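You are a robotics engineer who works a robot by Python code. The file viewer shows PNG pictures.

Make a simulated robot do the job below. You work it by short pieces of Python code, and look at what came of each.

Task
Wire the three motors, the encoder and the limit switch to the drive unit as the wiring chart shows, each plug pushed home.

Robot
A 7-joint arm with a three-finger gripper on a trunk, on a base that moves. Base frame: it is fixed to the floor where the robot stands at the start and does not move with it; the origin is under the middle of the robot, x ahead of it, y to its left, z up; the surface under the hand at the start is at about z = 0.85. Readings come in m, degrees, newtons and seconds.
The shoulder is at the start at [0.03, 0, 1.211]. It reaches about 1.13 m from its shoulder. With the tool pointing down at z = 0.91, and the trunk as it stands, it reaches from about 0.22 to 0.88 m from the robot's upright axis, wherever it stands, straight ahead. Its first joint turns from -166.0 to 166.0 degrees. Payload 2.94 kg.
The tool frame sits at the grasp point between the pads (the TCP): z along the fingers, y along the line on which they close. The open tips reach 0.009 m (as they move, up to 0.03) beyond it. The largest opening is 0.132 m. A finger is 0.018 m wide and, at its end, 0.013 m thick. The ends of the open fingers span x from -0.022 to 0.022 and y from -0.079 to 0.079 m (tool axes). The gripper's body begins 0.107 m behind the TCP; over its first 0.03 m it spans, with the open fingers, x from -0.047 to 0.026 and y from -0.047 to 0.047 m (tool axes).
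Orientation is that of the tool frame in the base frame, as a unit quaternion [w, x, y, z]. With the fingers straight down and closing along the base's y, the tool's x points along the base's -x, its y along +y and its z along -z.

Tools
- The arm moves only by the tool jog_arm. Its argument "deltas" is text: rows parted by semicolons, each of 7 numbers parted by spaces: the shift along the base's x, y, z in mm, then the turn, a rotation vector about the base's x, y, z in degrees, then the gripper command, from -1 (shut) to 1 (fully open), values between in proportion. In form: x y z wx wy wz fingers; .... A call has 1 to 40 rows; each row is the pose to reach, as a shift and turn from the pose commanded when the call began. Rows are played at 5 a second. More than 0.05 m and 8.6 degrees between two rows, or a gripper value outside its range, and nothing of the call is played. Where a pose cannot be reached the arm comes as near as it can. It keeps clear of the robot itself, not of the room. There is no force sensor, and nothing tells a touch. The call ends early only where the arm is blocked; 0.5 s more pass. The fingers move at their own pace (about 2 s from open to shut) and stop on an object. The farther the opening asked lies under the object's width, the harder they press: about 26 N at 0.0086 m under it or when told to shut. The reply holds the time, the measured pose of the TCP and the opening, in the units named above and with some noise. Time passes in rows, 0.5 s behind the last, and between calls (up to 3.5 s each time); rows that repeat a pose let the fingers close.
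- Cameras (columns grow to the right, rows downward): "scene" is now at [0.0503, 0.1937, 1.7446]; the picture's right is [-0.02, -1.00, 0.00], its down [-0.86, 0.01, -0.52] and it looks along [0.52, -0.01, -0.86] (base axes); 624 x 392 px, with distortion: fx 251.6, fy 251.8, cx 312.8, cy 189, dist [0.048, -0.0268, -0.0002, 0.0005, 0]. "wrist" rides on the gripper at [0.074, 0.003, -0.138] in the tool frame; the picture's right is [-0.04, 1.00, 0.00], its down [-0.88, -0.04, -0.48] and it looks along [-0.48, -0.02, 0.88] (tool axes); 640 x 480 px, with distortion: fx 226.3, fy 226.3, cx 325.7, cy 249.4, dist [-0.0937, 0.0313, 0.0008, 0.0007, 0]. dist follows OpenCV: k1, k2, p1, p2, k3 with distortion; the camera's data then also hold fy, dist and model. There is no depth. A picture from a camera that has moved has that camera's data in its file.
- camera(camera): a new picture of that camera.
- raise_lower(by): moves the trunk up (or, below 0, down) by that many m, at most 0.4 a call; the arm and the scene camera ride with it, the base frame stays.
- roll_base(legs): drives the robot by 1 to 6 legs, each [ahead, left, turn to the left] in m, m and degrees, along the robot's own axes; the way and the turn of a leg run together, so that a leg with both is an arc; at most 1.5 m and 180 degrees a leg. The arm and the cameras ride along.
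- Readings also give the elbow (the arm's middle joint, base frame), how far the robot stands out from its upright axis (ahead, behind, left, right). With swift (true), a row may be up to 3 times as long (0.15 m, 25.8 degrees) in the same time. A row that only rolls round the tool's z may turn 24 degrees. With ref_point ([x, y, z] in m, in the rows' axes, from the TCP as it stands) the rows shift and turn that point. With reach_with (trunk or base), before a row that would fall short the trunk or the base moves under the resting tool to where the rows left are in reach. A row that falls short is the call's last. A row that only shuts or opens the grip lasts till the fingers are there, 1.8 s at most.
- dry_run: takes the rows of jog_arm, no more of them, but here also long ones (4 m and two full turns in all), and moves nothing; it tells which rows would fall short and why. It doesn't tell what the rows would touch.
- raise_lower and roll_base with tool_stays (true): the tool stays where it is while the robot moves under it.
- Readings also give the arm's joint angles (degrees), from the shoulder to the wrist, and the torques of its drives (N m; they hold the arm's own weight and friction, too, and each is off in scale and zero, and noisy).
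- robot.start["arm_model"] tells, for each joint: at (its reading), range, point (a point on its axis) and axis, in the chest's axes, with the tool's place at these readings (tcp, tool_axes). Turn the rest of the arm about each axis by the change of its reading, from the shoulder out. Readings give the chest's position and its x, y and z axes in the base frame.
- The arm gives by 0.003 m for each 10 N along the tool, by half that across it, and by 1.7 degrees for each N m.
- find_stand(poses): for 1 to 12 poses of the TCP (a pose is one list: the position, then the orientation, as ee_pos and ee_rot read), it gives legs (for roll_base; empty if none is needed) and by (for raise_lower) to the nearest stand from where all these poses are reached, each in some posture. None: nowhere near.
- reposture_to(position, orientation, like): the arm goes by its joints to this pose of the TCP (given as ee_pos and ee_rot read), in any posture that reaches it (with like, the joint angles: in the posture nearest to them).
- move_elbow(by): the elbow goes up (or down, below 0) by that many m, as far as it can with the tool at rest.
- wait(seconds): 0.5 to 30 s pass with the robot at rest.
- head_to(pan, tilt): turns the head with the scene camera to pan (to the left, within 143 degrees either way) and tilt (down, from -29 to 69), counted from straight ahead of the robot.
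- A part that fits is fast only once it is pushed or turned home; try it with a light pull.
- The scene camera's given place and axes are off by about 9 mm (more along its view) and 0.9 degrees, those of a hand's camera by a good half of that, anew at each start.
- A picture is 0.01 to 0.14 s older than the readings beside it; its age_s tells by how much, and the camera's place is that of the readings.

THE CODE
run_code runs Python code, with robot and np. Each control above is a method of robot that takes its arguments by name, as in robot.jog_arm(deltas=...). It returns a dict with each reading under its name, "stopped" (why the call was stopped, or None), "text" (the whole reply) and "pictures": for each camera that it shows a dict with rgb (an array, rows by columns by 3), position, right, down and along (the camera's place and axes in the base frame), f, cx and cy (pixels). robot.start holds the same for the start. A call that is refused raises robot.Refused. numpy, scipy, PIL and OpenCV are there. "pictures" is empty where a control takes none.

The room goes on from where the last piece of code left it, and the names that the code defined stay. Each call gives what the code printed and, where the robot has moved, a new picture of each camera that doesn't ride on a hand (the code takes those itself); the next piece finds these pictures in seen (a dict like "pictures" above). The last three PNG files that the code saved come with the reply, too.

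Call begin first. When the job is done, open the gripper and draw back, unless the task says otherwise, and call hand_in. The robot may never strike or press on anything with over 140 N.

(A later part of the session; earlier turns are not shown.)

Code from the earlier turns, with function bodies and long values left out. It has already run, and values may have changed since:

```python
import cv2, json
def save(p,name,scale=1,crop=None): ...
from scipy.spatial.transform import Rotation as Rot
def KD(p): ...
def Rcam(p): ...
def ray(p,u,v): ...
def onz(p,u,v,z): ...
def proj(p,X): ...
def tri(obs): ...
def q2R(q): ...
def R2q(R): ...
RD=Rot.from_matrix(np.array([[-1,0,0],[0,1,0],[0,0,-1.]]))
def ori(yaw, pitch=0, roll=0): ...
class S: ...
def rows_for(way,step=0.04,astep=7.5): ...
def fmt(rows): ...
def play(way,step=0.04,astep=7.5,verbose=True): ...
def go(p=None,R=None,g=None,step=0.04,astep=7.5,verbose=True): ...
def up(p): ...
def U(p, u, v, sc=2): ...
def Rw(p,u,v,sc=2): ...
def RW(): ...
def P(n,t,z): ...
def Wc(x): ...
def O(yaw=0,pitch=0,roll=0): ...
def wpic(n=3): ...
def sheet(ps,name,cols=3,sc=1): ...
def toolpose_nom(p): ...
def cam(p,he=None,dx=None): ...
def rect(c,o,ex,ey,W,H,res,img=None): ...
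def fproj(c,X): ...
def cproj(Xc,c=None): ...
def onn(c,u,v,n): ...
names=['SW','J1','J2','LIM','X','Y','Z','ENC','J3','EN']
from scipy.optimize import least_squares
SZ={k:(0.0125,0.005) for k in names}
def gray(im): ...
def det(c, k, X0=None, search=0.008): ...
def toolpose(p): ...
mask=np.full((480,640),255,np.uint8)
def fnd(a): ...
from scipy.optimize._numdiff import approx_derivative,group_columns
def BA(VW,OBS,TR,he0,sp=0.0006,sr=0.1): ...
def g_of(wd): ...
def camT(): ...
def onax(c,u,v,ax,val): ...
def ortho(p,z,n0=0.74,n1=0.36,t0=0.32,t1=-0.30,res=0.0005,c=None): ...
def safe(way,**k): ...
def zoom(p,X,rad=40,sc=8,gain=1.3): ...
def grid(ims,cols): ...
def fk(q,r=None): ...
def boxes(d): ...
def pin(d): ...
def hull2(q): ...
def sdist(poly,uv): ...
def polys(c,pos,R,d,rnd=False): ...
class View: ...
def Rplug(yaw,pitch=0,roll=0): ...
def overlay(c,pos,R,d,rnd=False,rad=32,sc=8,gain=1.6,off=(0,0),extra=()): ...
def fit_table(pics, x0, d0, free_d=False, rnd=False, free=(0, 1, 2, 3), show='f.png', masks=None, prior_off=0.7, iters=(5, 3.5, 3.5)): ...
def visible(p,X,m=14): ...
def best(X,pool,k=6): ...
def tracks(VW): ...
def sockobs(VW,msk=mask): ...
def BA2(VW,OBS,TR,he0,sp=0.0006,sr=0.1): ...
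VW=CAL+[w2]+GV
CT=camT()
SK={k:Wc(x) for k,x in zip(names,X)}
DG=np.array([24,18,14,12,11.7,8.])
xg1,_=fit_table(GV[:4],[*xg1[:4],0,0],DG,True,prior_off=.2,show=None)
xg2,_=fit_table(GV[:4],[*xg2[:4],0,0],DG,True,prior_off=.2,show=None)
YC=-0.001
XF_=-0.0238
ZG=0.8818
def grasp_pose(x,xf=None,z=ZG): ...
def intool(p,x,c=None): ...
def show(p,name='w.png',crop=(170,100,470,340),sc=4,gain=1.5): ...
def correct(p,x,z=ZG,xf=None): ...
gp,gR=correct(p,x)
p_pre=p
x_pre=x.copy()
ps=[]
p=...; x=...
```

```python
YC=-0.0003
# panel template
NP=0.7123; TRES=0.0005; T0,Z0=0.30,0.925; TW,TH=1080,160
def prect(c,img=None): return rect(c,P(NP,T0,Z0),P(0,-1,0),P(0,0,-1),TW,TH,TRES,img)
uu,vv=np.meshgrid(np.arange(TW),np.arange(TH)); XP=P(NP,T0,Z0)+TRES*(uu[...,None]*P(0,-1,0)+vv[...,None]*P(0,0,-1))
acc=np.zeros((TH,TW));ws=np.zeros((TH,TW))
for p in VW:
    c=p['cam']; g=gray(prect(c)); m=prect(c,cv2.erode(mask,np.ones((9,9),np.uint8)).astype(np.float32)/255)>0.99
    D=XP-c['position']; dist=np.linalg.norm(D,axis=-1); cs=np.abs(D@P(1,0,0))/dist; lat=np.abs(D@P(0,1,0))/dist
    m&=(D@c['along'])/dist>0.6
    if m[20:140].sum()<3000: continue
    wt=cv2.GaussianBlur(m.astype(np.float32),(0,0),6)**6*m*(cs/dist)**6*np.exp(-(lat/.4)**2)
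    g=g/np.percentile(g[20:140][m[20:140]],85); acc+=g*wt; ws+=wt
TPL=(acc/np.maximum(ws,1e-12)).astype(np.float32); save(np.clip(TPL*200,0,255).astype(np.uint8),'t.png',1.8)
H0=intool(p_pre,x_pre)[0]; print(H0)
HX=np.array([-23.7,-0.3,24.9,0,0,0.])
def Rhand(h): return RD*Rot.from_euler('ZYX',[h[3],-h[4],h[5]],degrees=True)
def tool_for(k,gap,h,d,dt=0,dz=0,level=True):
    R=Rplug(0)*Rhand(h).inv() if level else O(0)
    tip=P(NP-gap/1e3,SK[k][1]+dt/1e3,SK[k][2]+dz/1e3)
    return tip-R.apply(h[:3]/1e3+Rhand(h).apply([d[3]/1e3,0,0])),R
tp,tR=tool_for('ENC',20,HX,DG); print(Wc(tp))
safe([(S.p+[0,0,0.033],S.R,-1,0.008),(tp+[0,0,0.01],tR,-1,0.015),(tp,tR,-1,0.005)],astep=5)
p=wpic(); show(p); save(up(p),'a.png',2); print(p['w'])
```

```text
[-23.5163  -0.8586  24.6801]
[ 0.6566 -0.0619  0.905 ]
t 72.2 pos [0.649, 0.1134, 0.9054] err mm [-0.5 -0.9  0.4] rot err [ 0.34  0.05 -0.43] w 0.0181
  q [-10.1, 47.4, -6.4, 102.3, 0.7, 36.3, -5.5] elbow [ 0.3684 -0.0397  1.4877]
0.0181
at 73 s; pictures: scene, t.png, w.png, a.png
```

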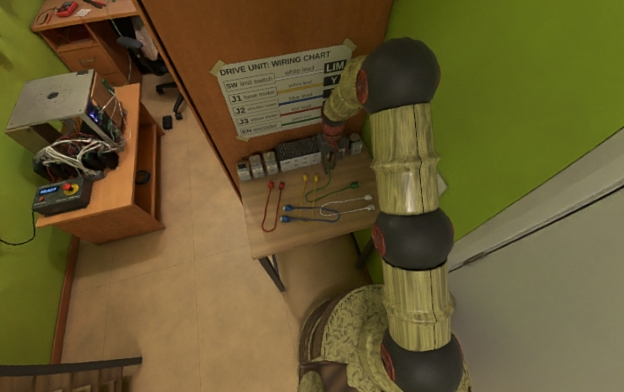

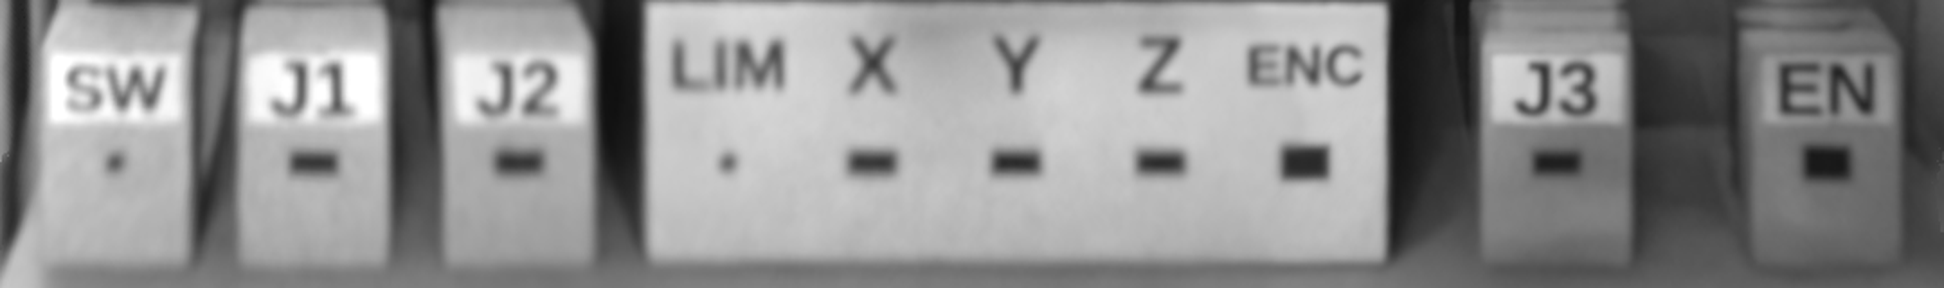

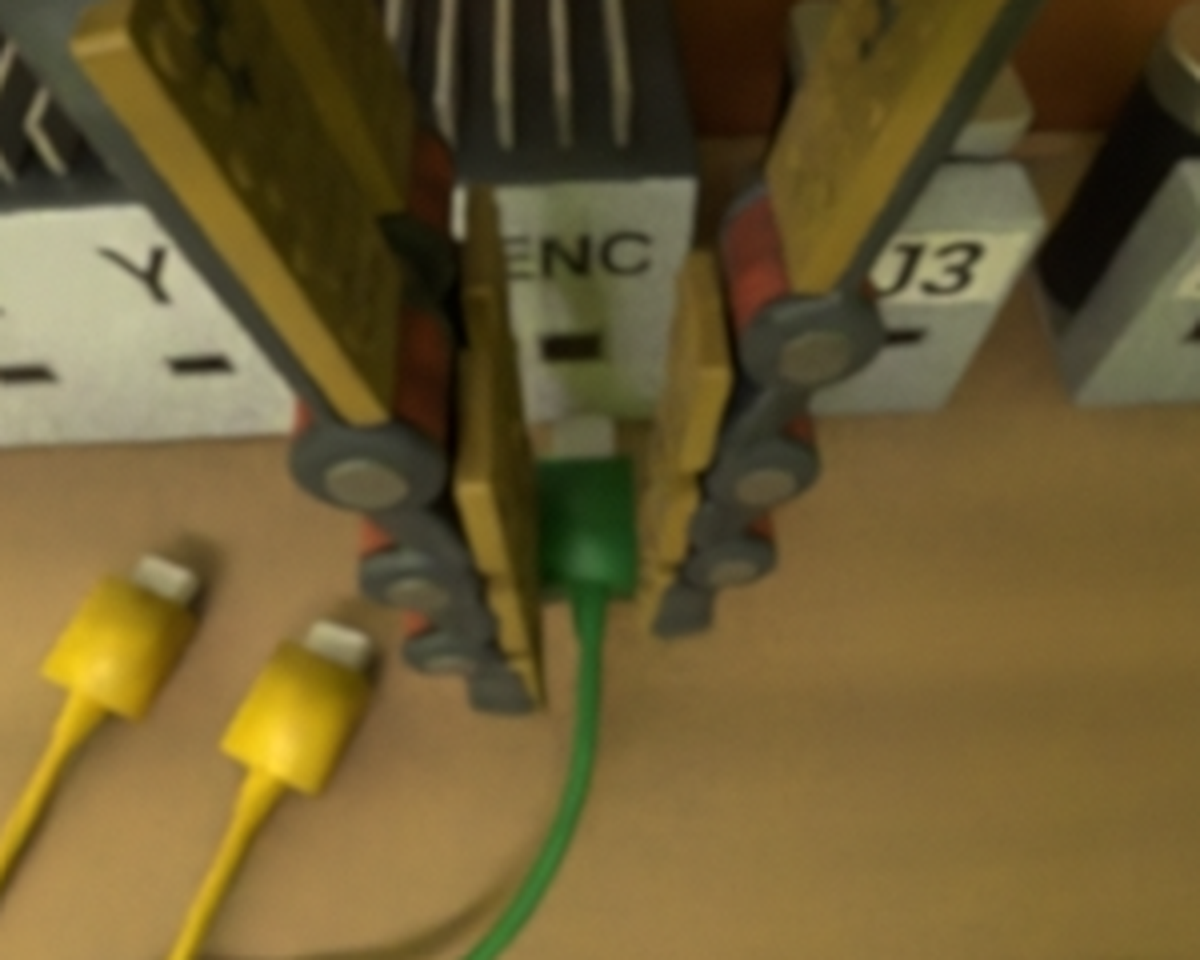

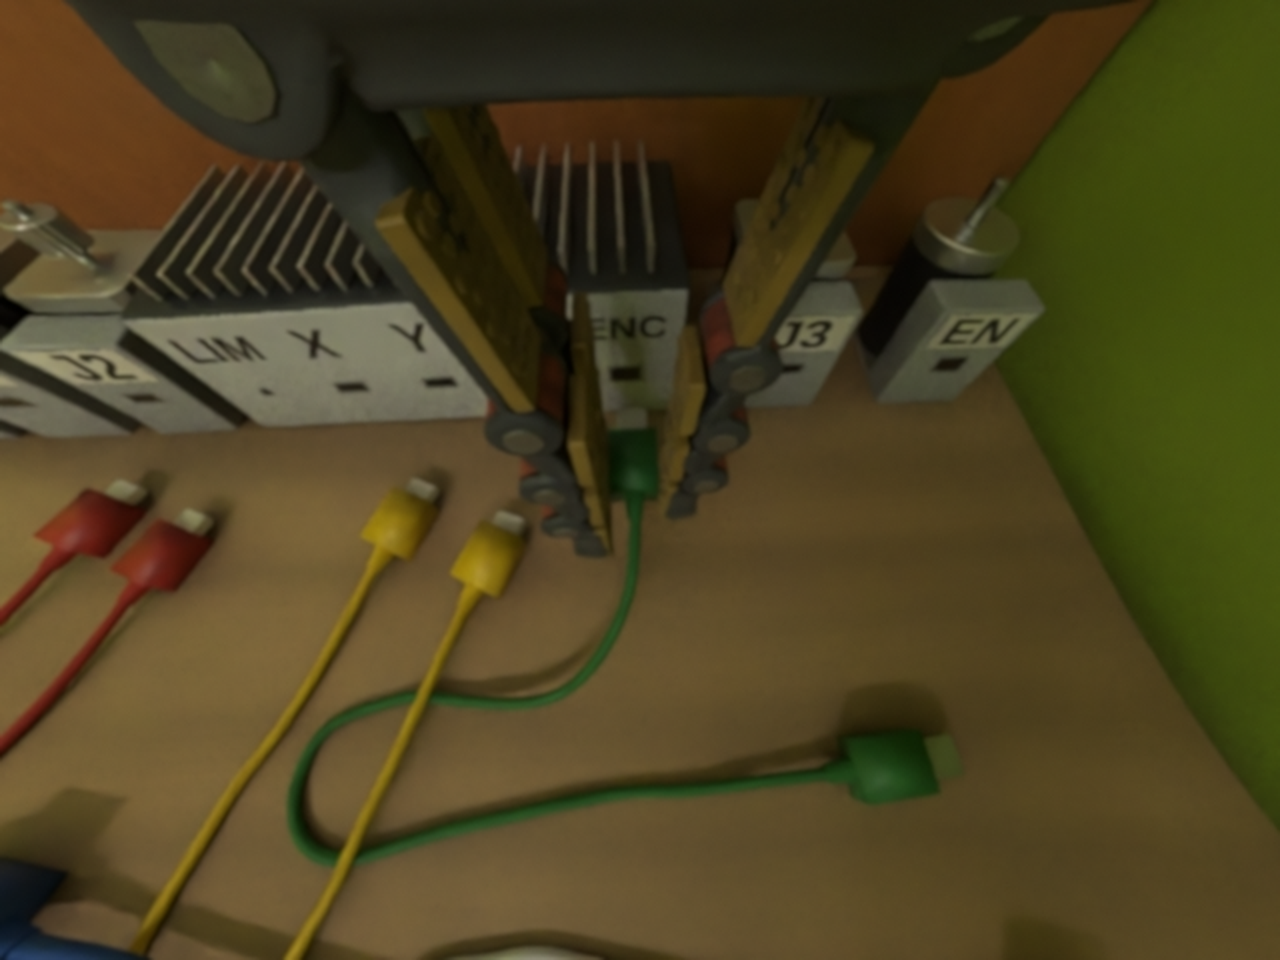

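```python
def tp_(t,z): return (T0-t)/TRES,(Z0-z)/TRES
PATCH=[]
for k in names:
    u,v=tp_(SK[k][1],SK[k][2]); PATCH.append((k+'s',u,v,(20 if k not in('SW','LIM') else 12),(14 if k in('EN','ENC') else 12)))
    vz=v-(54 if k in('LIM','X','Y','Z','ENC') else 41)
    hh=20 if k in('LIM','X','Y','Z','ENC') else 17
    if k in('X','Y','Z'): PATCH.append((k+'l',u,vz,19,hh))
    else:
        PATCH.append((k+'l',u,vz,15,hh)); PATCH.append((k+'ll',u-15,vz,15,hh)); PATCH.append((k+'lr',u+15,vz,15,hh))
def locate(p,verbose=True,skip=(),thr=0.9,sp=0.0007,sr=0.1):
    dx=np.zeros(6)
    for sr_px in (8,3):
        c=cam(p,dx=dx); g=gray(prect(c)).astype(np.float32); ob=[]
        for nm,u,v,a,b in PATCH:
            if nm in skip: continue
            u,v=int(round(u)),int(round(v)); X=XP[v,u]; uv=fproj(c,X)[0]; D=X-c['position']
            if not(12<uv[0]<628 and 12<uv[1]<468) or D@c['along']/np.linalg.norm(D)<.6 or abs(D@P(0,1,0))/np.linalg.norm(D)>.78: continue
            t=TPL[v-b:v+b+1,u-a:u+a+1]; s_=sr_px
            R_=cv2.matchTemplate(g[v-b-s_:v+b+s_+1,u-a-s_:u+a+s_+1],t,cv2.TM_CCOEFF_NORMED); j,i=np.unravel_index(R_.argmax(),R_.shape)
            if R_.max()<thr or i in(0,2*s_) or j in(0,2*s_): continue
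            Q=R_[j-1:j+2,i-1:i+2].astype(float); gx=np.array([Q[1,2]-Q[1,0],Q[2,1]-Q[0,1]])/2; hxy=(Q[2,2]+Q[0,0]-Q[0,2]-Q[2,0])/4
            o=-np.linalg.solve([[Q[1,2]+Q[1,0]-2*Q[1,1],hxy],[hxy,Q[2,1]+Q[0,1]-2*Q[1,1]]],gx)+[i-s_,j-s_]
            ob.append((nm,X,fproj(c,X+TRES*(o[0]*P(0,-1,0)+o[1]*P(0,0,-1)))[0],R_.max()))
        if not ob: print('no landmarks'); p['cam']=cam(p); p['dx']=dx; return p
        Xs=np.array([o[1] for o in ob]); us=np.array([o[2] for o in ob]); sg=np.array([(.13 if o[0][-1]=='s' else .2)*(1 if o[3]>.96 else 1.7) for o in ob])[:,None]
        def f(z):
            e=((fproj(cam(p,dx=z*1e-3),Xs)-us)/sg).ravel(); e=np.sign(e)*np.sqrt(4*np.log1p(e*e/4))
            return np.r_[e,z*1e-3/np.r_[[sp]*3,[np.radians(sr)]*3]]
        so=least_squares(f,dx*1e3,jac=lambda z:approx_derivative(f,z,abs_step=1e-3)); dx=so.x*1e-3
    p['cam']=cam(p,dx=dx); p['dx']=dx; p['cov']=np.linalg.inv(so.jac.T@so.jac)
    if verbose: print('  loc n=%d rms %.2f dx'%(len(ob),np.sqrt(((fproj(p['cam'],Xs)-us)**2).mean())),np.round(Wc(dx[:3]*1e3),2),np.round(np.degrees(Wc(dx[3:])),2),' '.join(o[0] for o in ob) if verbose>1 else '')
    return p
def tool_true(p):
    tp,tR=toolpose(p); dx=p.get('dx',np.zeros(6)); return tp+dx[:3],Rot.from_rotvec(dx[3:])*tR
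def fit_hand(p,h0,d,rnd=False,free=(0,1,3),pri=(3,3,.5,3,3,3),show='f.png',tipmask=False,band=3,lum=.5):
    c=dict(CT); c['f32']=p['f32']; h=np.array(h0,float); free=list(free)
    for it in range(2):
        ex=None
        if tipmask:
            body,tips,_=polys(c,h[:3]/1e3,Rhand(h),d/1e3,rnd); g=np.stack(np.meshgrid(np.arange(640),np.arange(480)),-1).astype(float); ex=(sdist(body,g)<-3)
        v=View(c,h[:3]/1e3,Rhand(h),d/1e3,rnd,band,excl=ex,lum=lum,bg=[130,100,55])
        def un(z): hh=h.copy(); hh[free]+=z; return hh
        def f(z): hh=un(z); return np.r_[v.res(hh[:3]/1e3,Rhand(hh),d/1e3)/3,(hh-h0)/pri*1.5]
        so=least_squares(f,np.zeros(len(free)),jac=lambda z:approx_derivative(f,z,method='2-point',abs_step=0.02),loss='soft_l1',max_nfev=15,xtol=1e-3); h=un(so.x)
    print('  hand',np.round(h,2),'rms %.2f'%(np.sqrt(np.mean(so.fun**2))*3))
    if show: save(overlay(c,h[:3]/1e3,Rhand(h),d/1e3,rnd,gain=2),show)
    return h
def tip_err(p,k,h,d):
    tp,tR=tool_true(p); tip=Wc(tp+tR.apply(h[:3]/1e3+Rhand(h).apply([d[3]/1e3,0,0])))
    e=(tip-[NP,SK[k][1],SK[k][2]])*1e3; a=(Rplug(0).inv()*tR*Rhand(h)).as_euler('ZYX',degrees=True)*[1,-1,1]
    return e,a
locate(p,2)
h_grasp=fit_hand(ps[-1],HX,DG,show=None)
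h=fit_hand(p,HX,DG); fit_hand(p,HX,DG,free=range(6),pri=(5,5,5,5,5,5),show=None); fit_hand(ps[-1],HX,DG,free=range(6),pri=(5,5,5,5,5,5),show=None)
print(tip_err(p,'ENC',h,DG)); print(np.sqrt(np.diag(p['cov'])))
```

```text
loc n=17 rms 0.20 dx [ 0.48 -0.61 -0.32] [-0.04  0.    0.01] J2s J2ll J2lr LIMs LIMl LIMll LIMlr Xs Xl Ys ENCs J3l J3lr ENs ENl ENll ENlr
  hand [-23.79  -0.31  24.9    0.47   0.     0.  ] rms 1.13
  hand [-23.77  -0.24  24.9   -1.74   0.     0.  ] rms 1.18
  hand [-25.25  -0.45  27.33  -1.82  -0.32  -1.43] rms 1.15
  hand [-23.77  -0.5   25.39  -0.26  -4.31  -1.54] rms 1.10
(array([-20.5095,  -1.4961,   0.5991]), array([-1.5443, -0.0569,  0.2905]))
[0.0698 0.1036 0.1038 0.6446 1.5239 0.4925]
at 73 s; pictures: f.png
```

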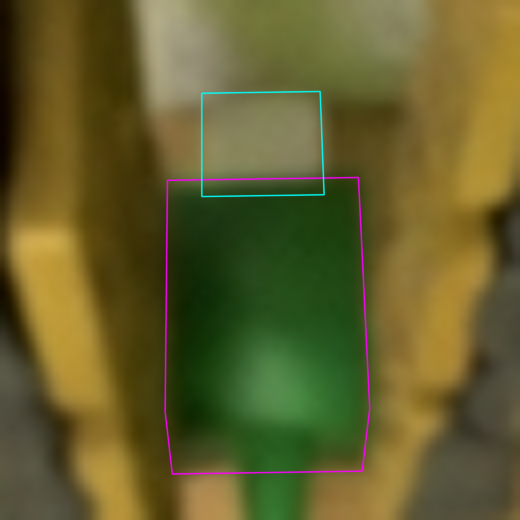

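```python
def servo(k,gap,h,d,p=None,n=5,tol=0.25,dt=0,dz=0,step=0.005,gain=1.0):
    for i in range(n+1):
        if p is None: p=locate(wpic(2),verbose=False)
        e,a=tip_err(p,k,h,d); print('  tip',np.round(e,2),'ang',np.round(a,2),'tq',S.last['joint torques'])
        err=e-[-gap,dt,dz]
        if (np.abs(err[1:]).max()<tol and abs(err[0])<0.8 and np.abs(a).max()<0.6) or i==n: return p
        tp,tR=tool_true(p); gp,gR=tool_for(k,gap,h,d,dt,dz)
        if np.abs(a).max()<0.35: gR=tR; gp=tp-P(*err/1e3)
        r=play([(S.p+gain*(gp-tp),gR*tR.inv()*S.R,S.g)],step=step,verbose=False); p=None
        if r['stopped']: raise SystemExit
h=np.array([-23.75,-0.3,24.9,0,0,0])
p=servo('ENC',8,h,DG,p,n=2); p=servo('ENC',3,h,DG,p)
def tipview(p,k,h,d,rnd=False,rad=32,sc=8,gain=2):
    c=p['cam'] if 'cam' in p else cam(p); tp,tR=tool_true(p); a,b=SZ[k]
    so=np.array([P(NP,SK[k][1]+i*a/2,SK[k][2]+j*b/2) for i,j in((1,1),(1,-1),(-1,-1),(-1,1))])
    return overlay(c,tp+tR.apply(h[:3]/1e3),tR*Rhand(h),d/1e3,rnd,rad,sc,gain,extra=[(fproj(c,so),(255,255,0))])
def raw(p,rad=32,sc=8,gain=2,cen=(324,226)):
    im=p['f32'][::-1,::-1][cen[1]-rad:cen[1]+rad+1,cen[0]-rad-8:cen[0]+rad+1-8]
    return np.clip(cv2.resize(im,None,fx=sc,fy=sc,interpolation=cv2.INTER_CUBIC)*gain,0,255).astype(np.uint8)
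save(np.hstack([tipview(p,'ENC',h,DG),raw(p)]),'a.png')
```

```text
tip [-20.53  -1.19   0.6 ] ang [ 0.2  -0.05  0.29] tq [0.36, -43.07, -20.64, -9.13, 0.1, 0.07, 0.1]
  tip [-8.67  0.08 -0.12] ang [ 0.2  -0.04  0.32] tq [0.91, -43.45, -21.05, -8.59, 0.07, -0.08, 0.14]
  tip [-8.67  0.08 -0.12] ang [ 0.2  -0.04  0.32] tq [0.91, -43.45, -21.05, -8.59, 0.07, -0.08, 0.14]
  tip [-3.26 -0.25  0.39] ang [ 0.22 -0.03  0.36] tq [0.46, -43.1, -20.43, -9.28, 0.14, 0.04, 0.15]
  tip [-1.89 -0.14 -0.26] ang [-0.29  0.26 -0.32] tq [-0.06, -42.95, -20.83, -9.36, 0.07, 0.05, 0.12]
  tip [-2.7   0.13 -0.19] ang [-0.3   0.23 -0.35] tq [1.66, -44.51, -20.91, -9.16, 0.19, -0.14, 0.0]
at 77 s; pictures: scene, a.png
```

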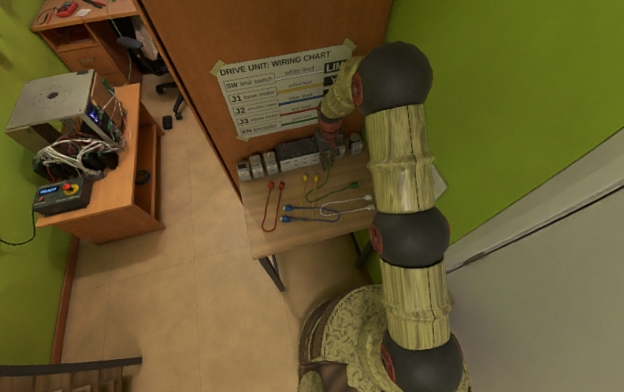

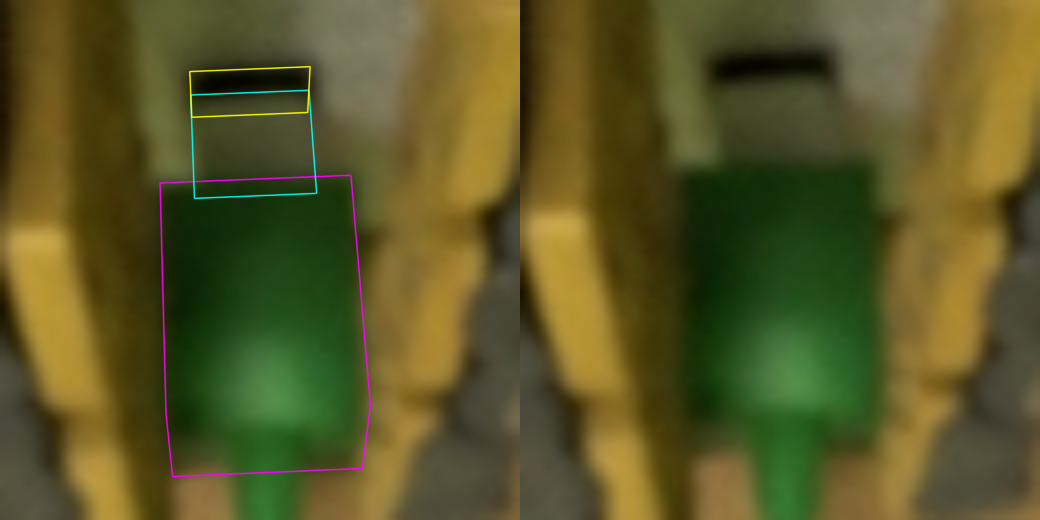

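```python
TSD=np.array([.7,.8,.4,.35,.08,.12,.08])
def force(t0,r=None):
    r=r or S.last; pts,axs=fk(r['joint angles'],r); tip=pts[-1]+[0,0,-0.025]
    J=np.cross(axs,tip-pts[:7]); F=np.linalg.lstsq(J/TSD[:,None],(np.array(r['joint torques'])-t0)/TSD,rcond=None)[0]
    return np.round(Wc(F),1)  # force the arm exerts
def shift(p,ref):
    # shift of the plug body in the picture against ref (upright px)
    f=lambda q:(lambda a:(a/ (a.sum(-1,keepdims=True)+15)).astype(np.float32))(q['f32'][::-1,::-1])
    a,b=f(ref),f(p); t=a[209:256,308:324]; R_=cv2.matchTemplate(b[203:262,304:328],t,cv2.TM_SQDIFF); j,i=np.unravel_index(R_.argmin(),R_.shape)
    if 0<j<12: j=j+.5*(R_[j-1,i]-R_[j+1,i])/(R_[j-1,i]+R_[j+1,i]-2*R_[j,i])
    return round(float(j-6),2)
def advance(k,h,d,mm,t0,ref,dt=0,dz=0,step=0.001):
    r=play([(S.p+P(mm,dt,dz)/1e3,S.R,S.g)],step=step,verbose=False)
    p=locate(wpic(2),verbose=False,skip=(k+'s',)); e,a=tip_err(p,k,h,d); F=force(t0)
    print('  adv',mm,'tip',np.round(e,2),'ang',np.round(a,2),'F',F,'slip px',shift(p,ref),'w',p['w'],'cmd',np.round(Wc(S.p)*1e3,1)); p['e']=e;p['F']=F
    return p
t0=np.array([0.8,-43.4,-20.7,-9.1,.11,0,.1]); ref=p; ims=[]
for i in range(4):
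    p=advance('ENC',h,DG,1.5,t0,ref); ims.append(raw(p,sc=7))
    if p['F'][0]>9: break
save(grid(ims,4),'a.png')
```

```text
adv 1.5 tip [-1.36  0.49  0.21] ang [-0.3   0.18 -0.31] F [0.1 0.7 0.5] slip px 0.03 w 0.0181 cmd [675.4 -60.1 904.3]
  adv 1.5 tip [-0.27  0.33  0.29] ang [-0.34  0.24 -0.38] F [-0.   0.4  0.6] slip px 0.09 w 0.0181 cmd [676.9 -60.1 904.3]
  adv 1.5 tip [ 0.74 -0.08  0.14] ang [-0.33  0.19 -0.37] F [-0.3  0.2  1.5] slip px 0.15 w 0.0181 cmd [678.4 -60.1 904.3]
  adv 1.5 tip [2.05 0.17 0.14] ang [-0.27  0.06 -0.31] F [ 1.8 -0.2  1.4] slip px 0.26 w 0.0181 cmd [679.9 -60.1 904.3]
at 82 s; pictures: scene, a.png
```

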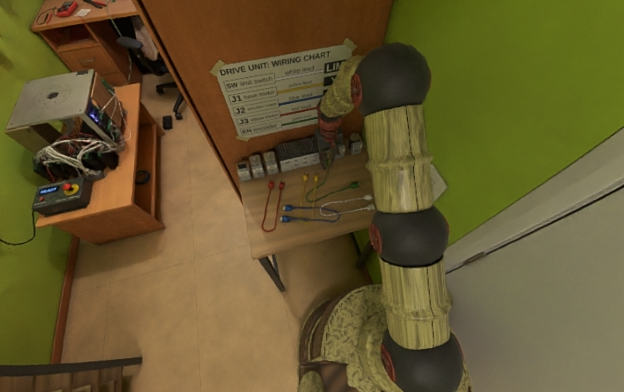

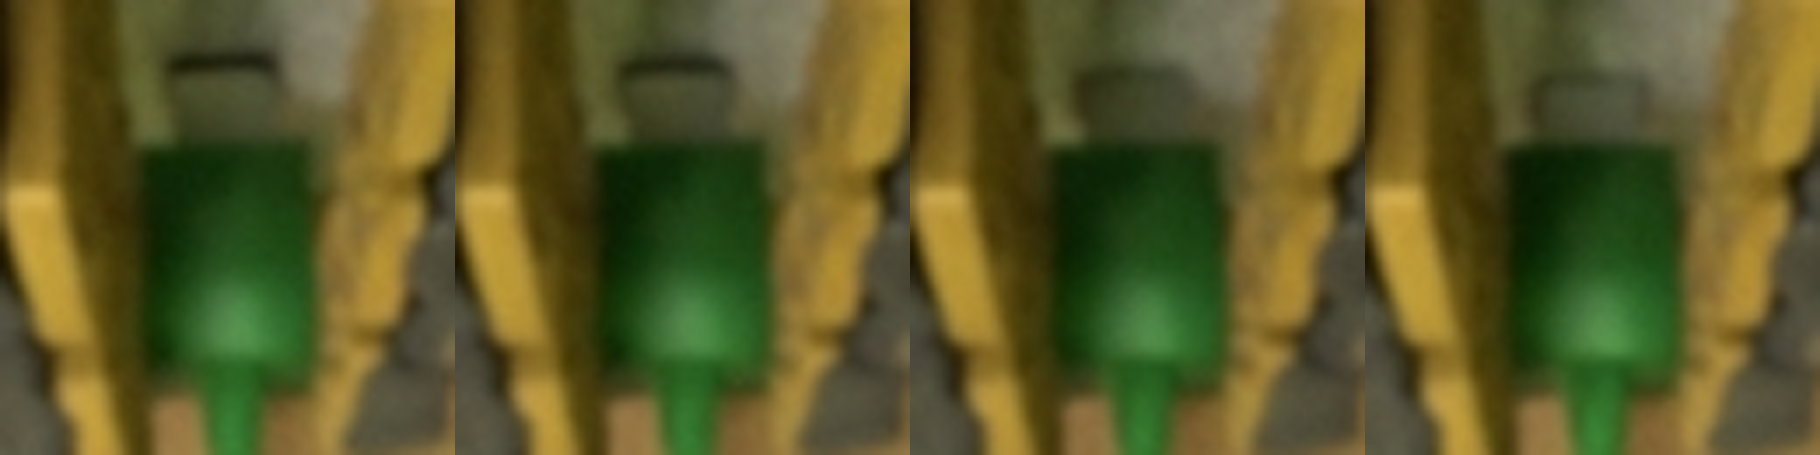

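```python
ims=[]
for i in range(8):
    e=p['e']; p=advance('ENC',h,DG,1.5,t0,ref); ims.append(raw(p,sc=7))
    if p['F'][0]>12 or p['e'][0]>11.5: break
save(grid(ims,4),'a.png')
```

```text
adv 1.5 tip [3.46 0.15 0.1 ] ang [-0.34  0.09 -0.31] F [3.4 0.4 1. ] slip px 0.21 w 0.0181 cmd [681.4 -60.1 904.3]
  adv 1.5 tip [5.54 0.39 0.11] ang [-0.38  0.11 -0.37] F [2.1 0.2 1.3] slip px 0.02 w 0.0181 cmd [682.9 -60.1 904.3]
  adv 1.5 tip [5.77 0.5  0.11] ang [-0.47  0.09 -0.42] F [3.2 0.9 1.1] slip px 0.06 w 0.0181 cmd [684.4 -60.1 904.3]
  adv 1.5 tip [6.18 0.45 0.11] ang [-0.25 -0.   -0.33] F [ 4.3 -0.3  0.4] slip px -0.08 w 0.0181 cmd [685.9 -60.1 904.3]
  adv 1.5 tip [ 7.33  0.41 -0.04] ang [-0.36 -0.02 -0.39] F [ 6.7  0.3 -0.9] slip px -0.07 w 0.0181 cmd [687.4 -60.1 904.3]
  adv 1.5 tip [ 7.76  0.35 -0.01] ang [-0.31 -0.28 -0.32] F [ 7.9  0.1 -0. ] slip px -0.23 w 0.0181 cmd [688.9 -60.1 904.3]
  adv 1.5 tip [10.68  0.27 -0.26] ang [-0.32 -0.1  -0.34] F [5.6 0.2 1.1] slip px -0.51 w 0.0181 cmd [690.4 -60.1 904.3]
  adv 1.5 tip [10.77  0.25 -0.25] ang [-0.33 -0.21 -0.32] F [6.5 0.8 1.8] slip px -0.46 w 0.0181 cmd [691.9 -60.1 904.3]
at 90 s; pictures: scene, a.png
```

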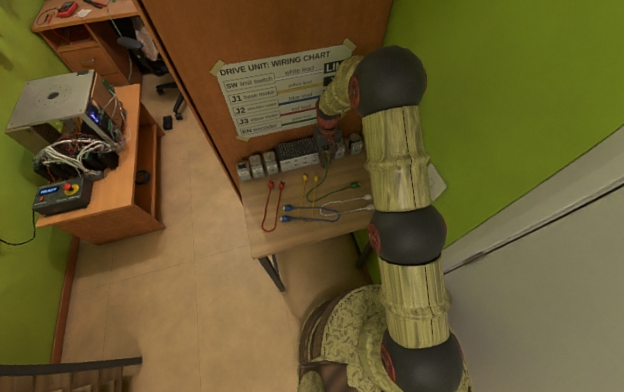

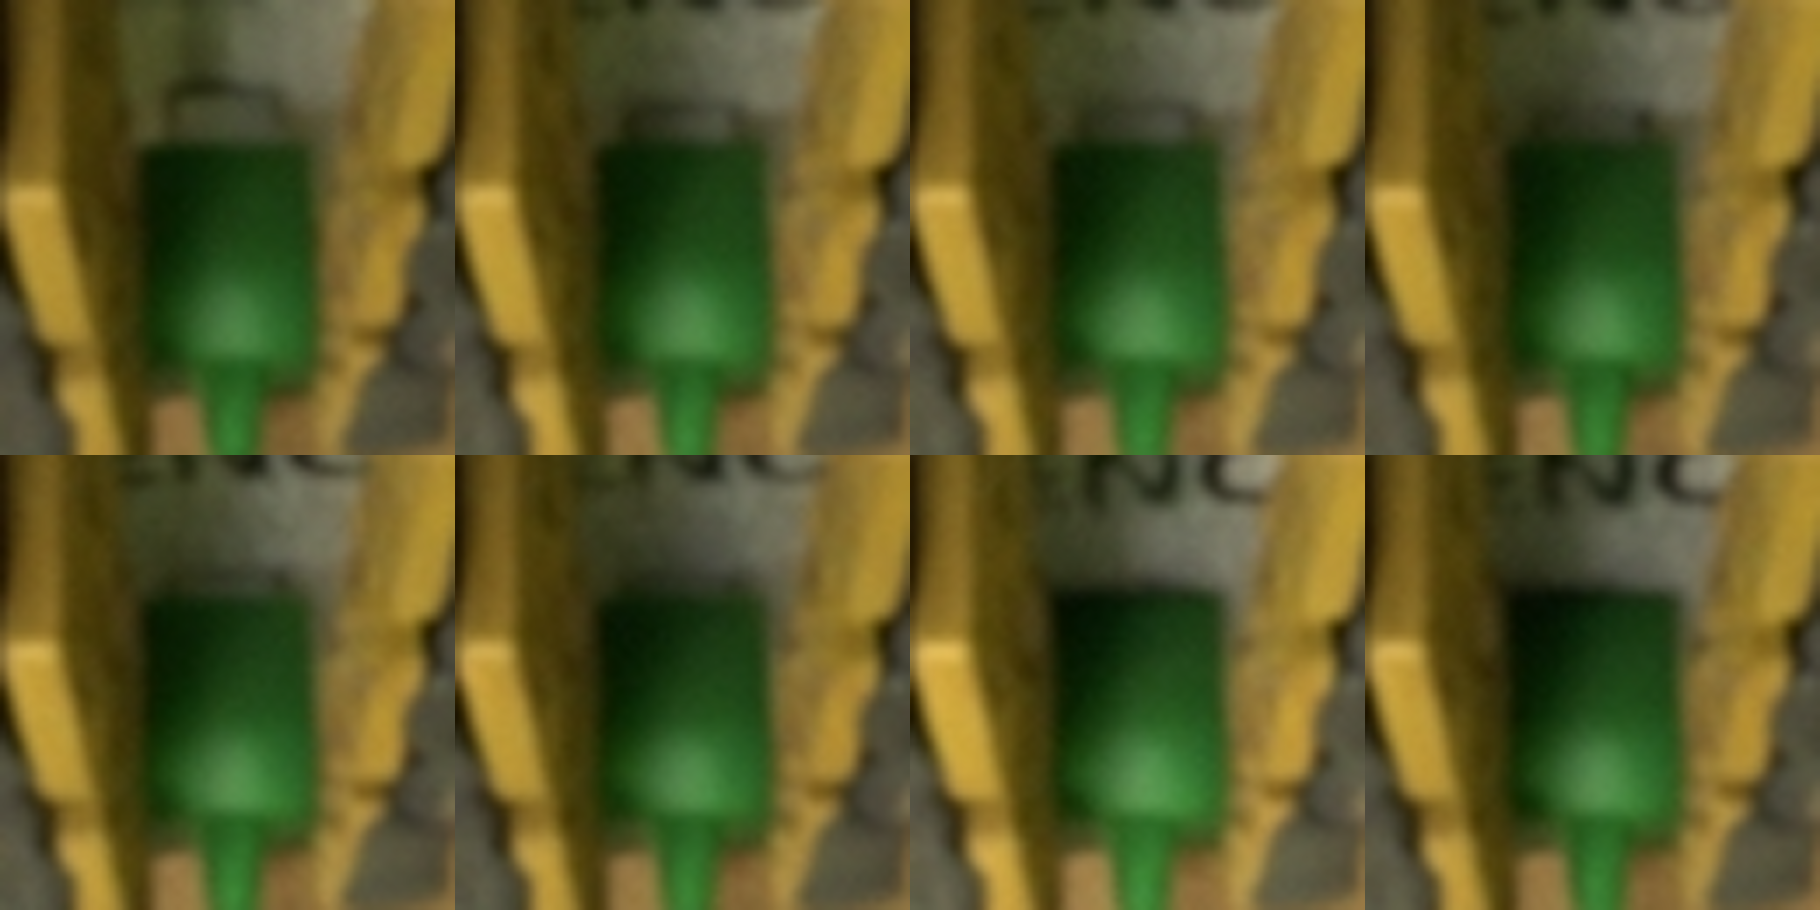

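```python
ims=[]
for i in range(5):
    e=p['e']; p=advance('ENC',h,DG,1.5,t0,ref); ims.append(raw(p,sc=7))
    if p['F'][0]>14: break
save(grid(ims,len(ims)),'a.png'); show(p,gain=2)
```

```text
adv 1.5 tip [11.98  0.24 -0.31] ang [-0.25 -0.34 -0.28] F [9.  0.2 2. ] slip px 0.22 w 0.0181 cmd [693.4 -60.1 904.3]
  adv 1.5 tip [12.07  0.24 -0.51] ang [-0.16 -0.47 -0.25] F [11.  -0.6  0.8] slip px 0.2 w 0.0181 cmd [694.9 -60.1 904.3]
  adv 1.5 tip [12.11  0.23 -0.74] ang [-0.22 -0.72 -0.29] F [13.6  0.9  1.1] slip px 0.14 w 0.0181 cmd [696.4 -60.1 904.3]
  adv 1.5 tip [12.2   0.15 -1.04] ang [-0.27 -0.97 -0.33] F [15.8  2.  -0.8] slip px 0.21 w 0.0181 cmd [697.9 -60.1 904.3]
at 95 s; pictures: scene, a.png, w.png
```

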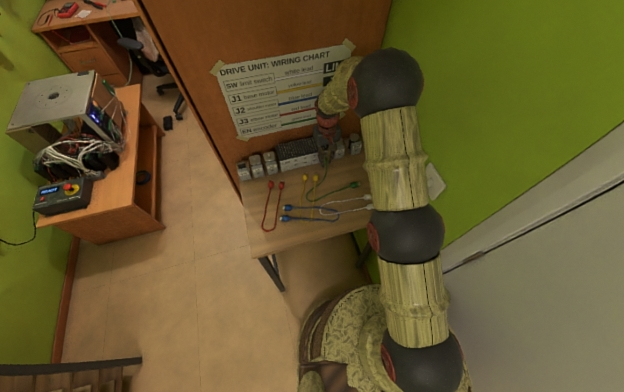

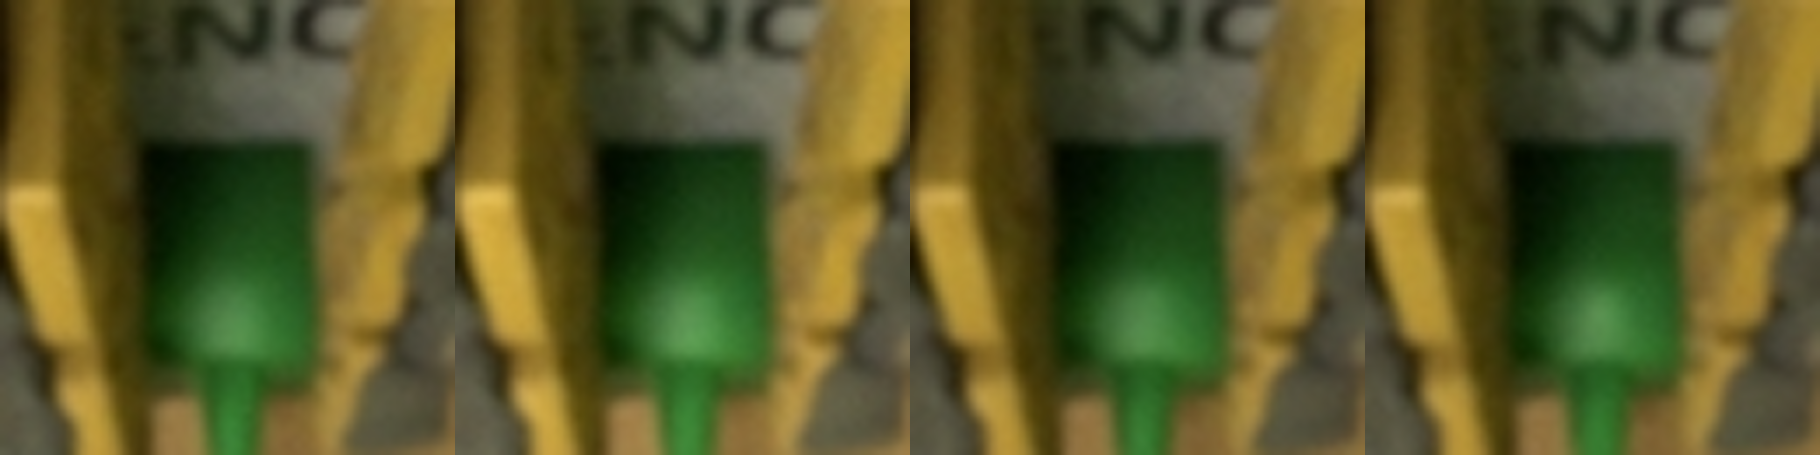

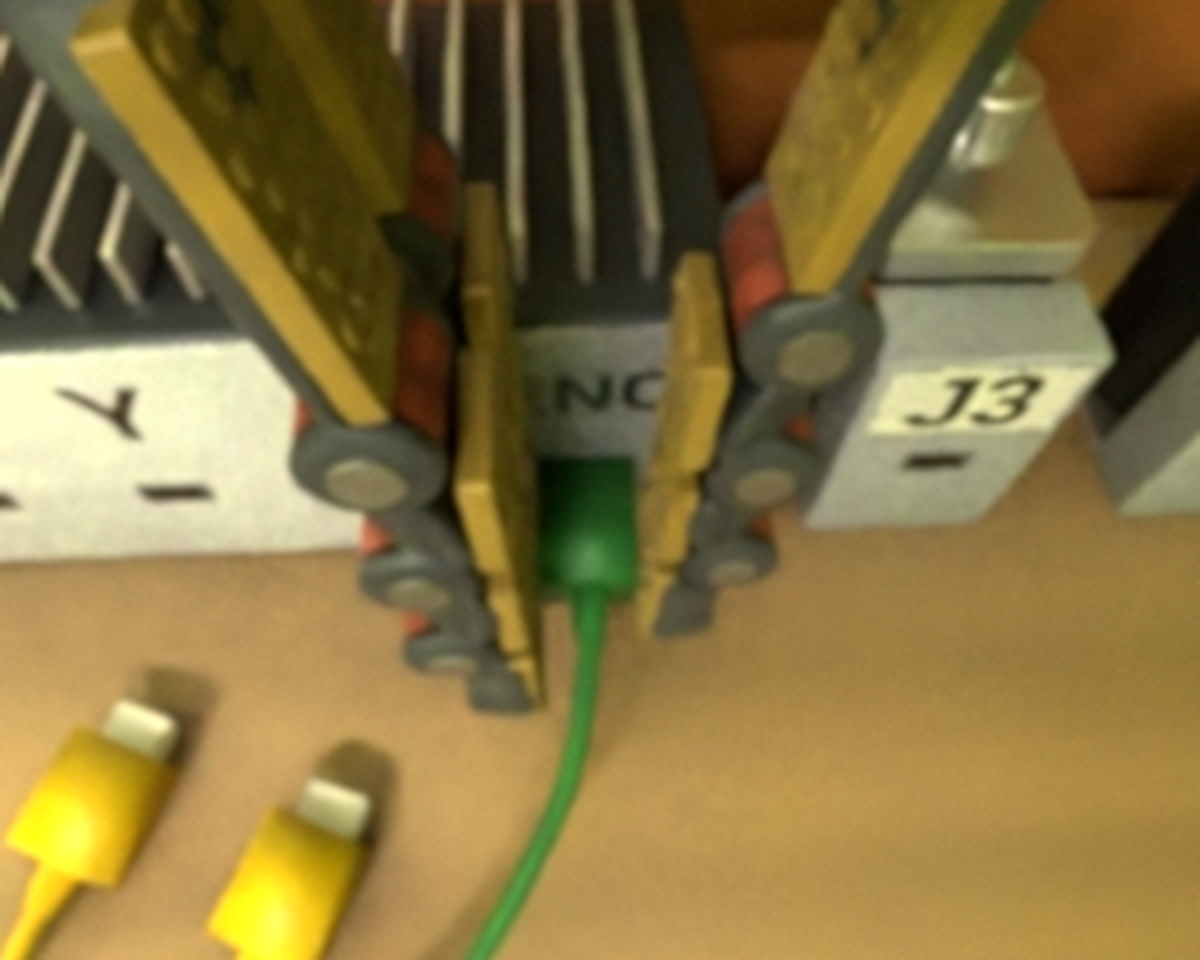

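```python
for mm in (-5,-4,-1.5,-1.5): p=advance('ENC',h,DG,mm,t0,ref,step=0.002)
```

```text
adv -5 tip [12.19  0.23 -0.96] ang [-0.16 -0.54 -0.35] F [8.1 1.6 1.9] slip px 0.11 w 0.0181 cmd [692.9 -60.1 904.3]
  adv -4 tip [12.13  0.21 -0.82] ang [-0.17 -0.07 -0.31] F [1.2 0.3 4.7] slip px 0.08 w 0.0181 cmd [688.9 -60.1 904.3]
  adv -1.5 tip [12.09  0.19 -0.61] ang [-0.24  0.23 -0.33] F [-1.8  0.6  2.1] slip px 0.06 w 0.0181 cmd [687.4 -60.1 904.3]
  adv -1.5 tip [12.    0.18 -0.55] ang [-0.23  0.5  -0.31] F [-6.1 -0.3  3.5] slip px 0.1 w 0.0181 cmd [685.9 -60.1 904.3]
at 99 s; pictures: scene
```

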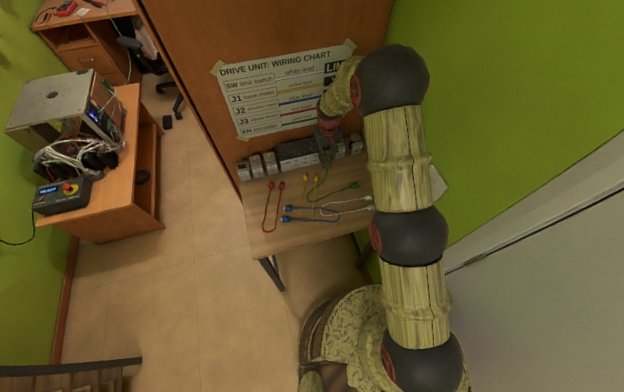

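```python
p=advance('ENC',h,DG,6,t0,ref,step=0.002); p=advance('ENC',h,DG,-3.7,t0,ref,step=0.002)
def release(wd=0.027,up_=0.04,back=0.003):
    play([(S.p,S.R,g_of(wd))],verbose=False); robot.wait(seconds=1.0)
    q=S.p+P(-back,0,0)
    safe([(q,S.R,S.g,0.003),(q+[0,0,0.015],S.R,S.g,0.005),(q+[0,0,up_]+P(-0.01,0,0),S.R,S.g,0.015)])
release()
safe([(P(0.62,-0.10,0.94),O(0),g_of(0.032))])
p=locate(wpic()); save(up(p),'a.png',2)
xg2,_=fit_table([p],xg2,DG,free=(0,1,3),prior_off=0.01,show='f.png')
```

```text
adv 6 tip [12.01  0.16 -0.62] ang [-0.4  -0.04 -0.36] F [4.  0.7 1.5] slip px 0.1 w 0.0181 cmd [691.9 -60.1 904.3]
  adv -3.7 tip [12.01  0.17 -0.56] ang [-0.33  0.28 -0.34] F [-2.   0.6  2. ] slip px 0.13 w 0.0181 cmd [688.2 -60.1 904.3]
t 105.7 pos [0.666, 0.1205, 0.9456] err mm [-1.  -0.5  1.3] rot err [-0.09 -0.17 -0.08] w 0.0265
  q [-10.8, 45.5, -6.9, 99.4, -0.6, 41.3, -3.7] elbow [ 0.3608 -0.0346  1.5012]
t 107.4 pos [0.6233, 0.066, 0.9391] err mm [-1.  -1.8 -0.9] rot err [-0.1  -0.13  0.15] w 0.0319
  q [-6.3, 40.5, -4.3, 107.1, 0.0, 36.1, -9.2] elbow [ 0.3367 -0.0566  1.5204]
  loc n=16 rms 0.12 dx [ 0.7   0.13 -0.17] [0.07 0.01 0.03] 
pose [ 563.91 -155.54  856.73  -86.22    0.      0.  ] dims [24.  18.  14.  12.  11.7  8. ] rms 0.69 off [[0.0, -0.0]]
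at 108 s; pictures: scene, a.png, f.png
```

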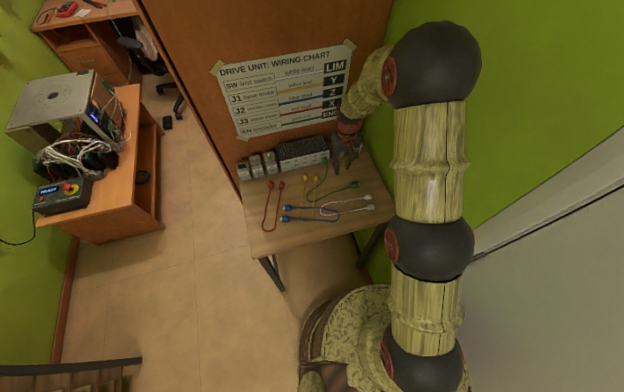

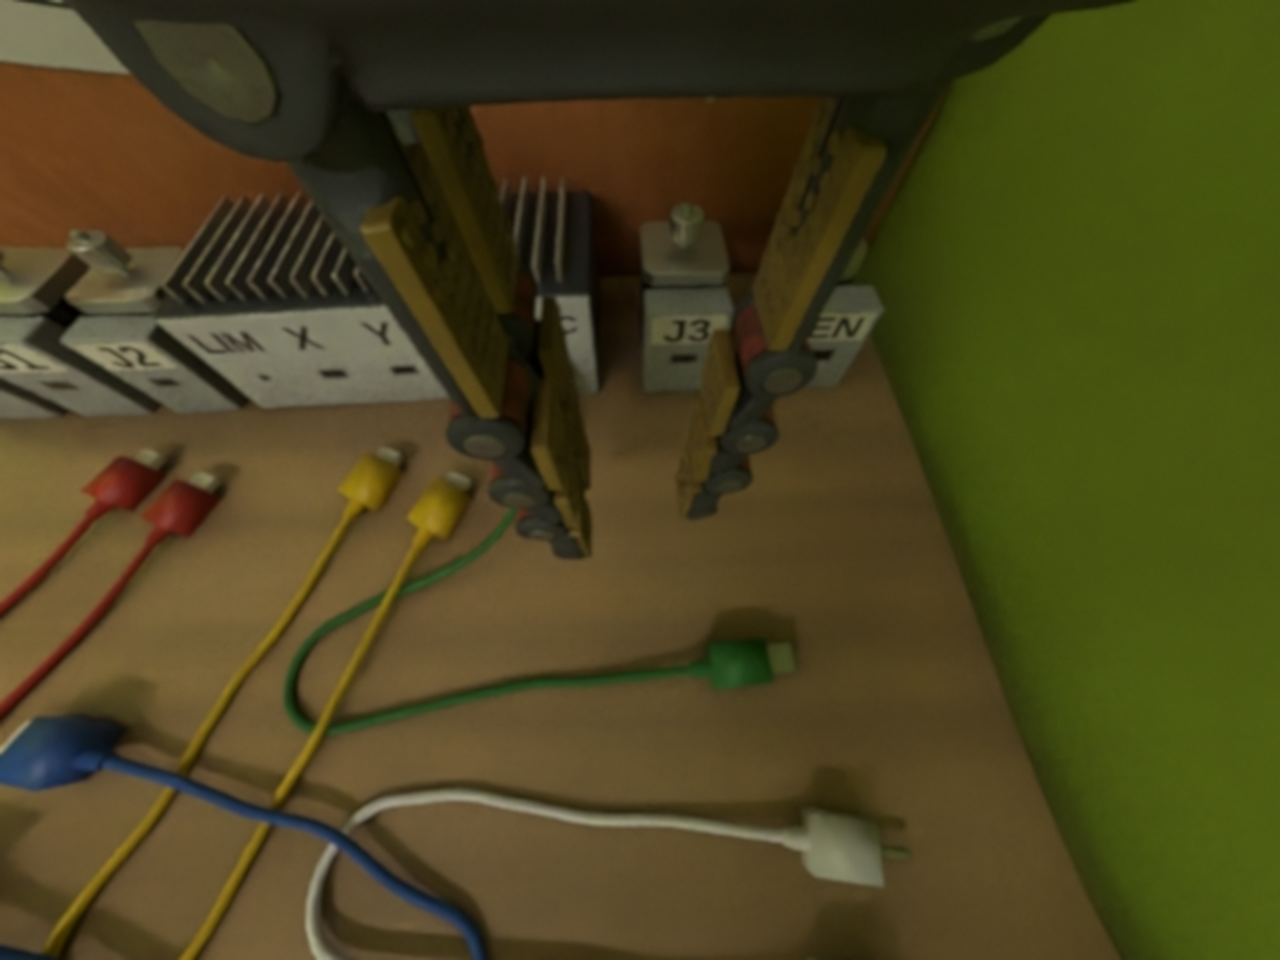

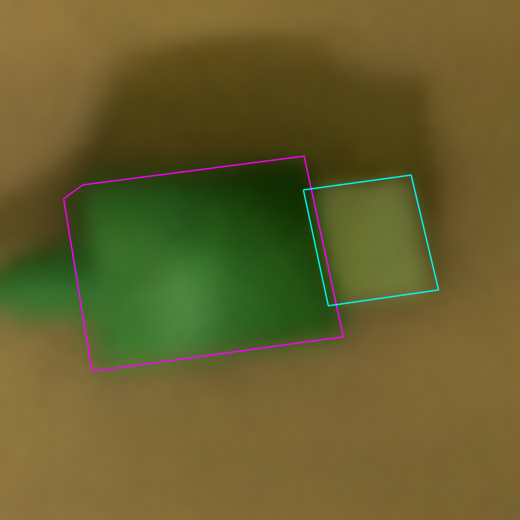

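```python
def hover(x,d,rnd=False,wd=0.032,zs=0.932,xf=None):
    gp,gR=grasp_pose(x,xf); q=gp.copy(); q[2]=max(zs,0.91)
    safe([(q,gR,g_of(wd))],step=0.03); robot.wait(seconds=0.5)
    safe([(gp+[0,0,0.02],gR,S.g)],step=0.01)
    p=locate(wpic()); x,_=fit_table([p],x,d,rnd=rnd,free=(0,1,3),prior_off=0.01,show='f.png',iters=(4,3)); print(intool2(p,x),p['w'],Wc(tool_true(p)[0]))
    show(p); return p,x
def intool2(p,x):
    tp,tR=tool_true(p); return np.round(tR.inv().apply(P(*np.array(x[:3])/1e3)-tp)*1e3,2), np.round(np.degrees((tR.inv()*Rplug(*x[3:])*RD).as_rotvec()),2)
def correct(p,x,z=ZG,xf=None):
    gp,gR=grasp_pose(x,xf,z); tp,tR=tool_true(p)
    return p['cmd'][0]+gp-tp, gR*tR.inv()*p['cmd'][1]
def descend(p,x,d,rnd=False,xf=None):
    gp,gR=correct(p,x,xf=xf); t0=np.array(S.last['joint torques'])
    safe([(gp+[0,0,0.012],gR,S.g),(gp,gR,S.g,0.004)],step=0.01)
    for i in range(3):
        p=locate(wpic()); x,_=fit_table([p],x,d,rnd=rnd,free=(0,1,3),prior_off=0.01,show='f.png',iters=(3.5,3)); it=intool2(p,x); print(it,p['w'],Wc(tool_true(p)[0]),'F',force(t0))
        if i==2 or (abs(it[0][0]-(XF_ if xf is None else xf)*1e3)<0.5 and abs(it[0][1]-YC*1e3)<0.7 and abs(it[1][2])<1.5): break
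        gp,gR=correct(p,x,xf=xf); play([(gp,gR,S.g)],step=0.003,verbose=False)
    show(p); return p,x
def close(p,x,d,rnd=False):
    zs=[intool2(p,x)[0][2]]
    for wd in [0.0205,0.0165,0.009]:
        play([(S.p,S.R,g_of(wd))],verbose=False); q=locate(wpic(2),verbose=False); zs.append(intool2(q,x)[0][2])
    play([(S.p,S.R,-1)],verbose=False)
    h=np.array([intool2(p,x)[0][0],-0.3,np.mean(zs),0,0,0]); print('zs',zs,'w',q['w'],'cmd z',S.p[2])
    h=fit_hand(q,h,d,rnd,free=(0,),show='f.png'); return q,h
xg2[2]=857
p,x=hover(xg2,DG)
```

```text
t 110.6 pos [0.5761, 0.0204, 0.933] err mm [-1.3 -1.6  1. ] rot err [-0.    0.   -0.08] w 0.0319
  q [-2.0, 34.7, 0.3, 113.5, -0.1, 31.1, 73.0] elbow [ 0.3143 -0.0749  1.5395]
t 112.5 pos [0.5761, 0.0198, 0.9029] err mm [-1.3 -2.2  1.1] rot err [-0.16 -0.03  0.08] w 0.0319
  q [-2.1, 37.2, 1.8, 112.7, -0.2, 28.0, 73.0] elbow [ 0.3295 -0.0752  1.5186]
  loc n=8 rms 0.09 dx [-0.02  0.28 -0.5 ] [-0.04  0.01  0.01] 
pose [ 563.8  -155.25  857.    -86.62    0.      0.  ] dims [24.  18.  14.  12.  11.7  8. ] rms 0.67 off [[-0.0, -0.0]]
(array([-21.58,   1.47,  44.72]), array([-0.04,  0.15,  0.57])) 0.0319 [ 0.5609 -0.1337  0.9017]
at 113 s; pictures: scene, f.png, w.png
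```

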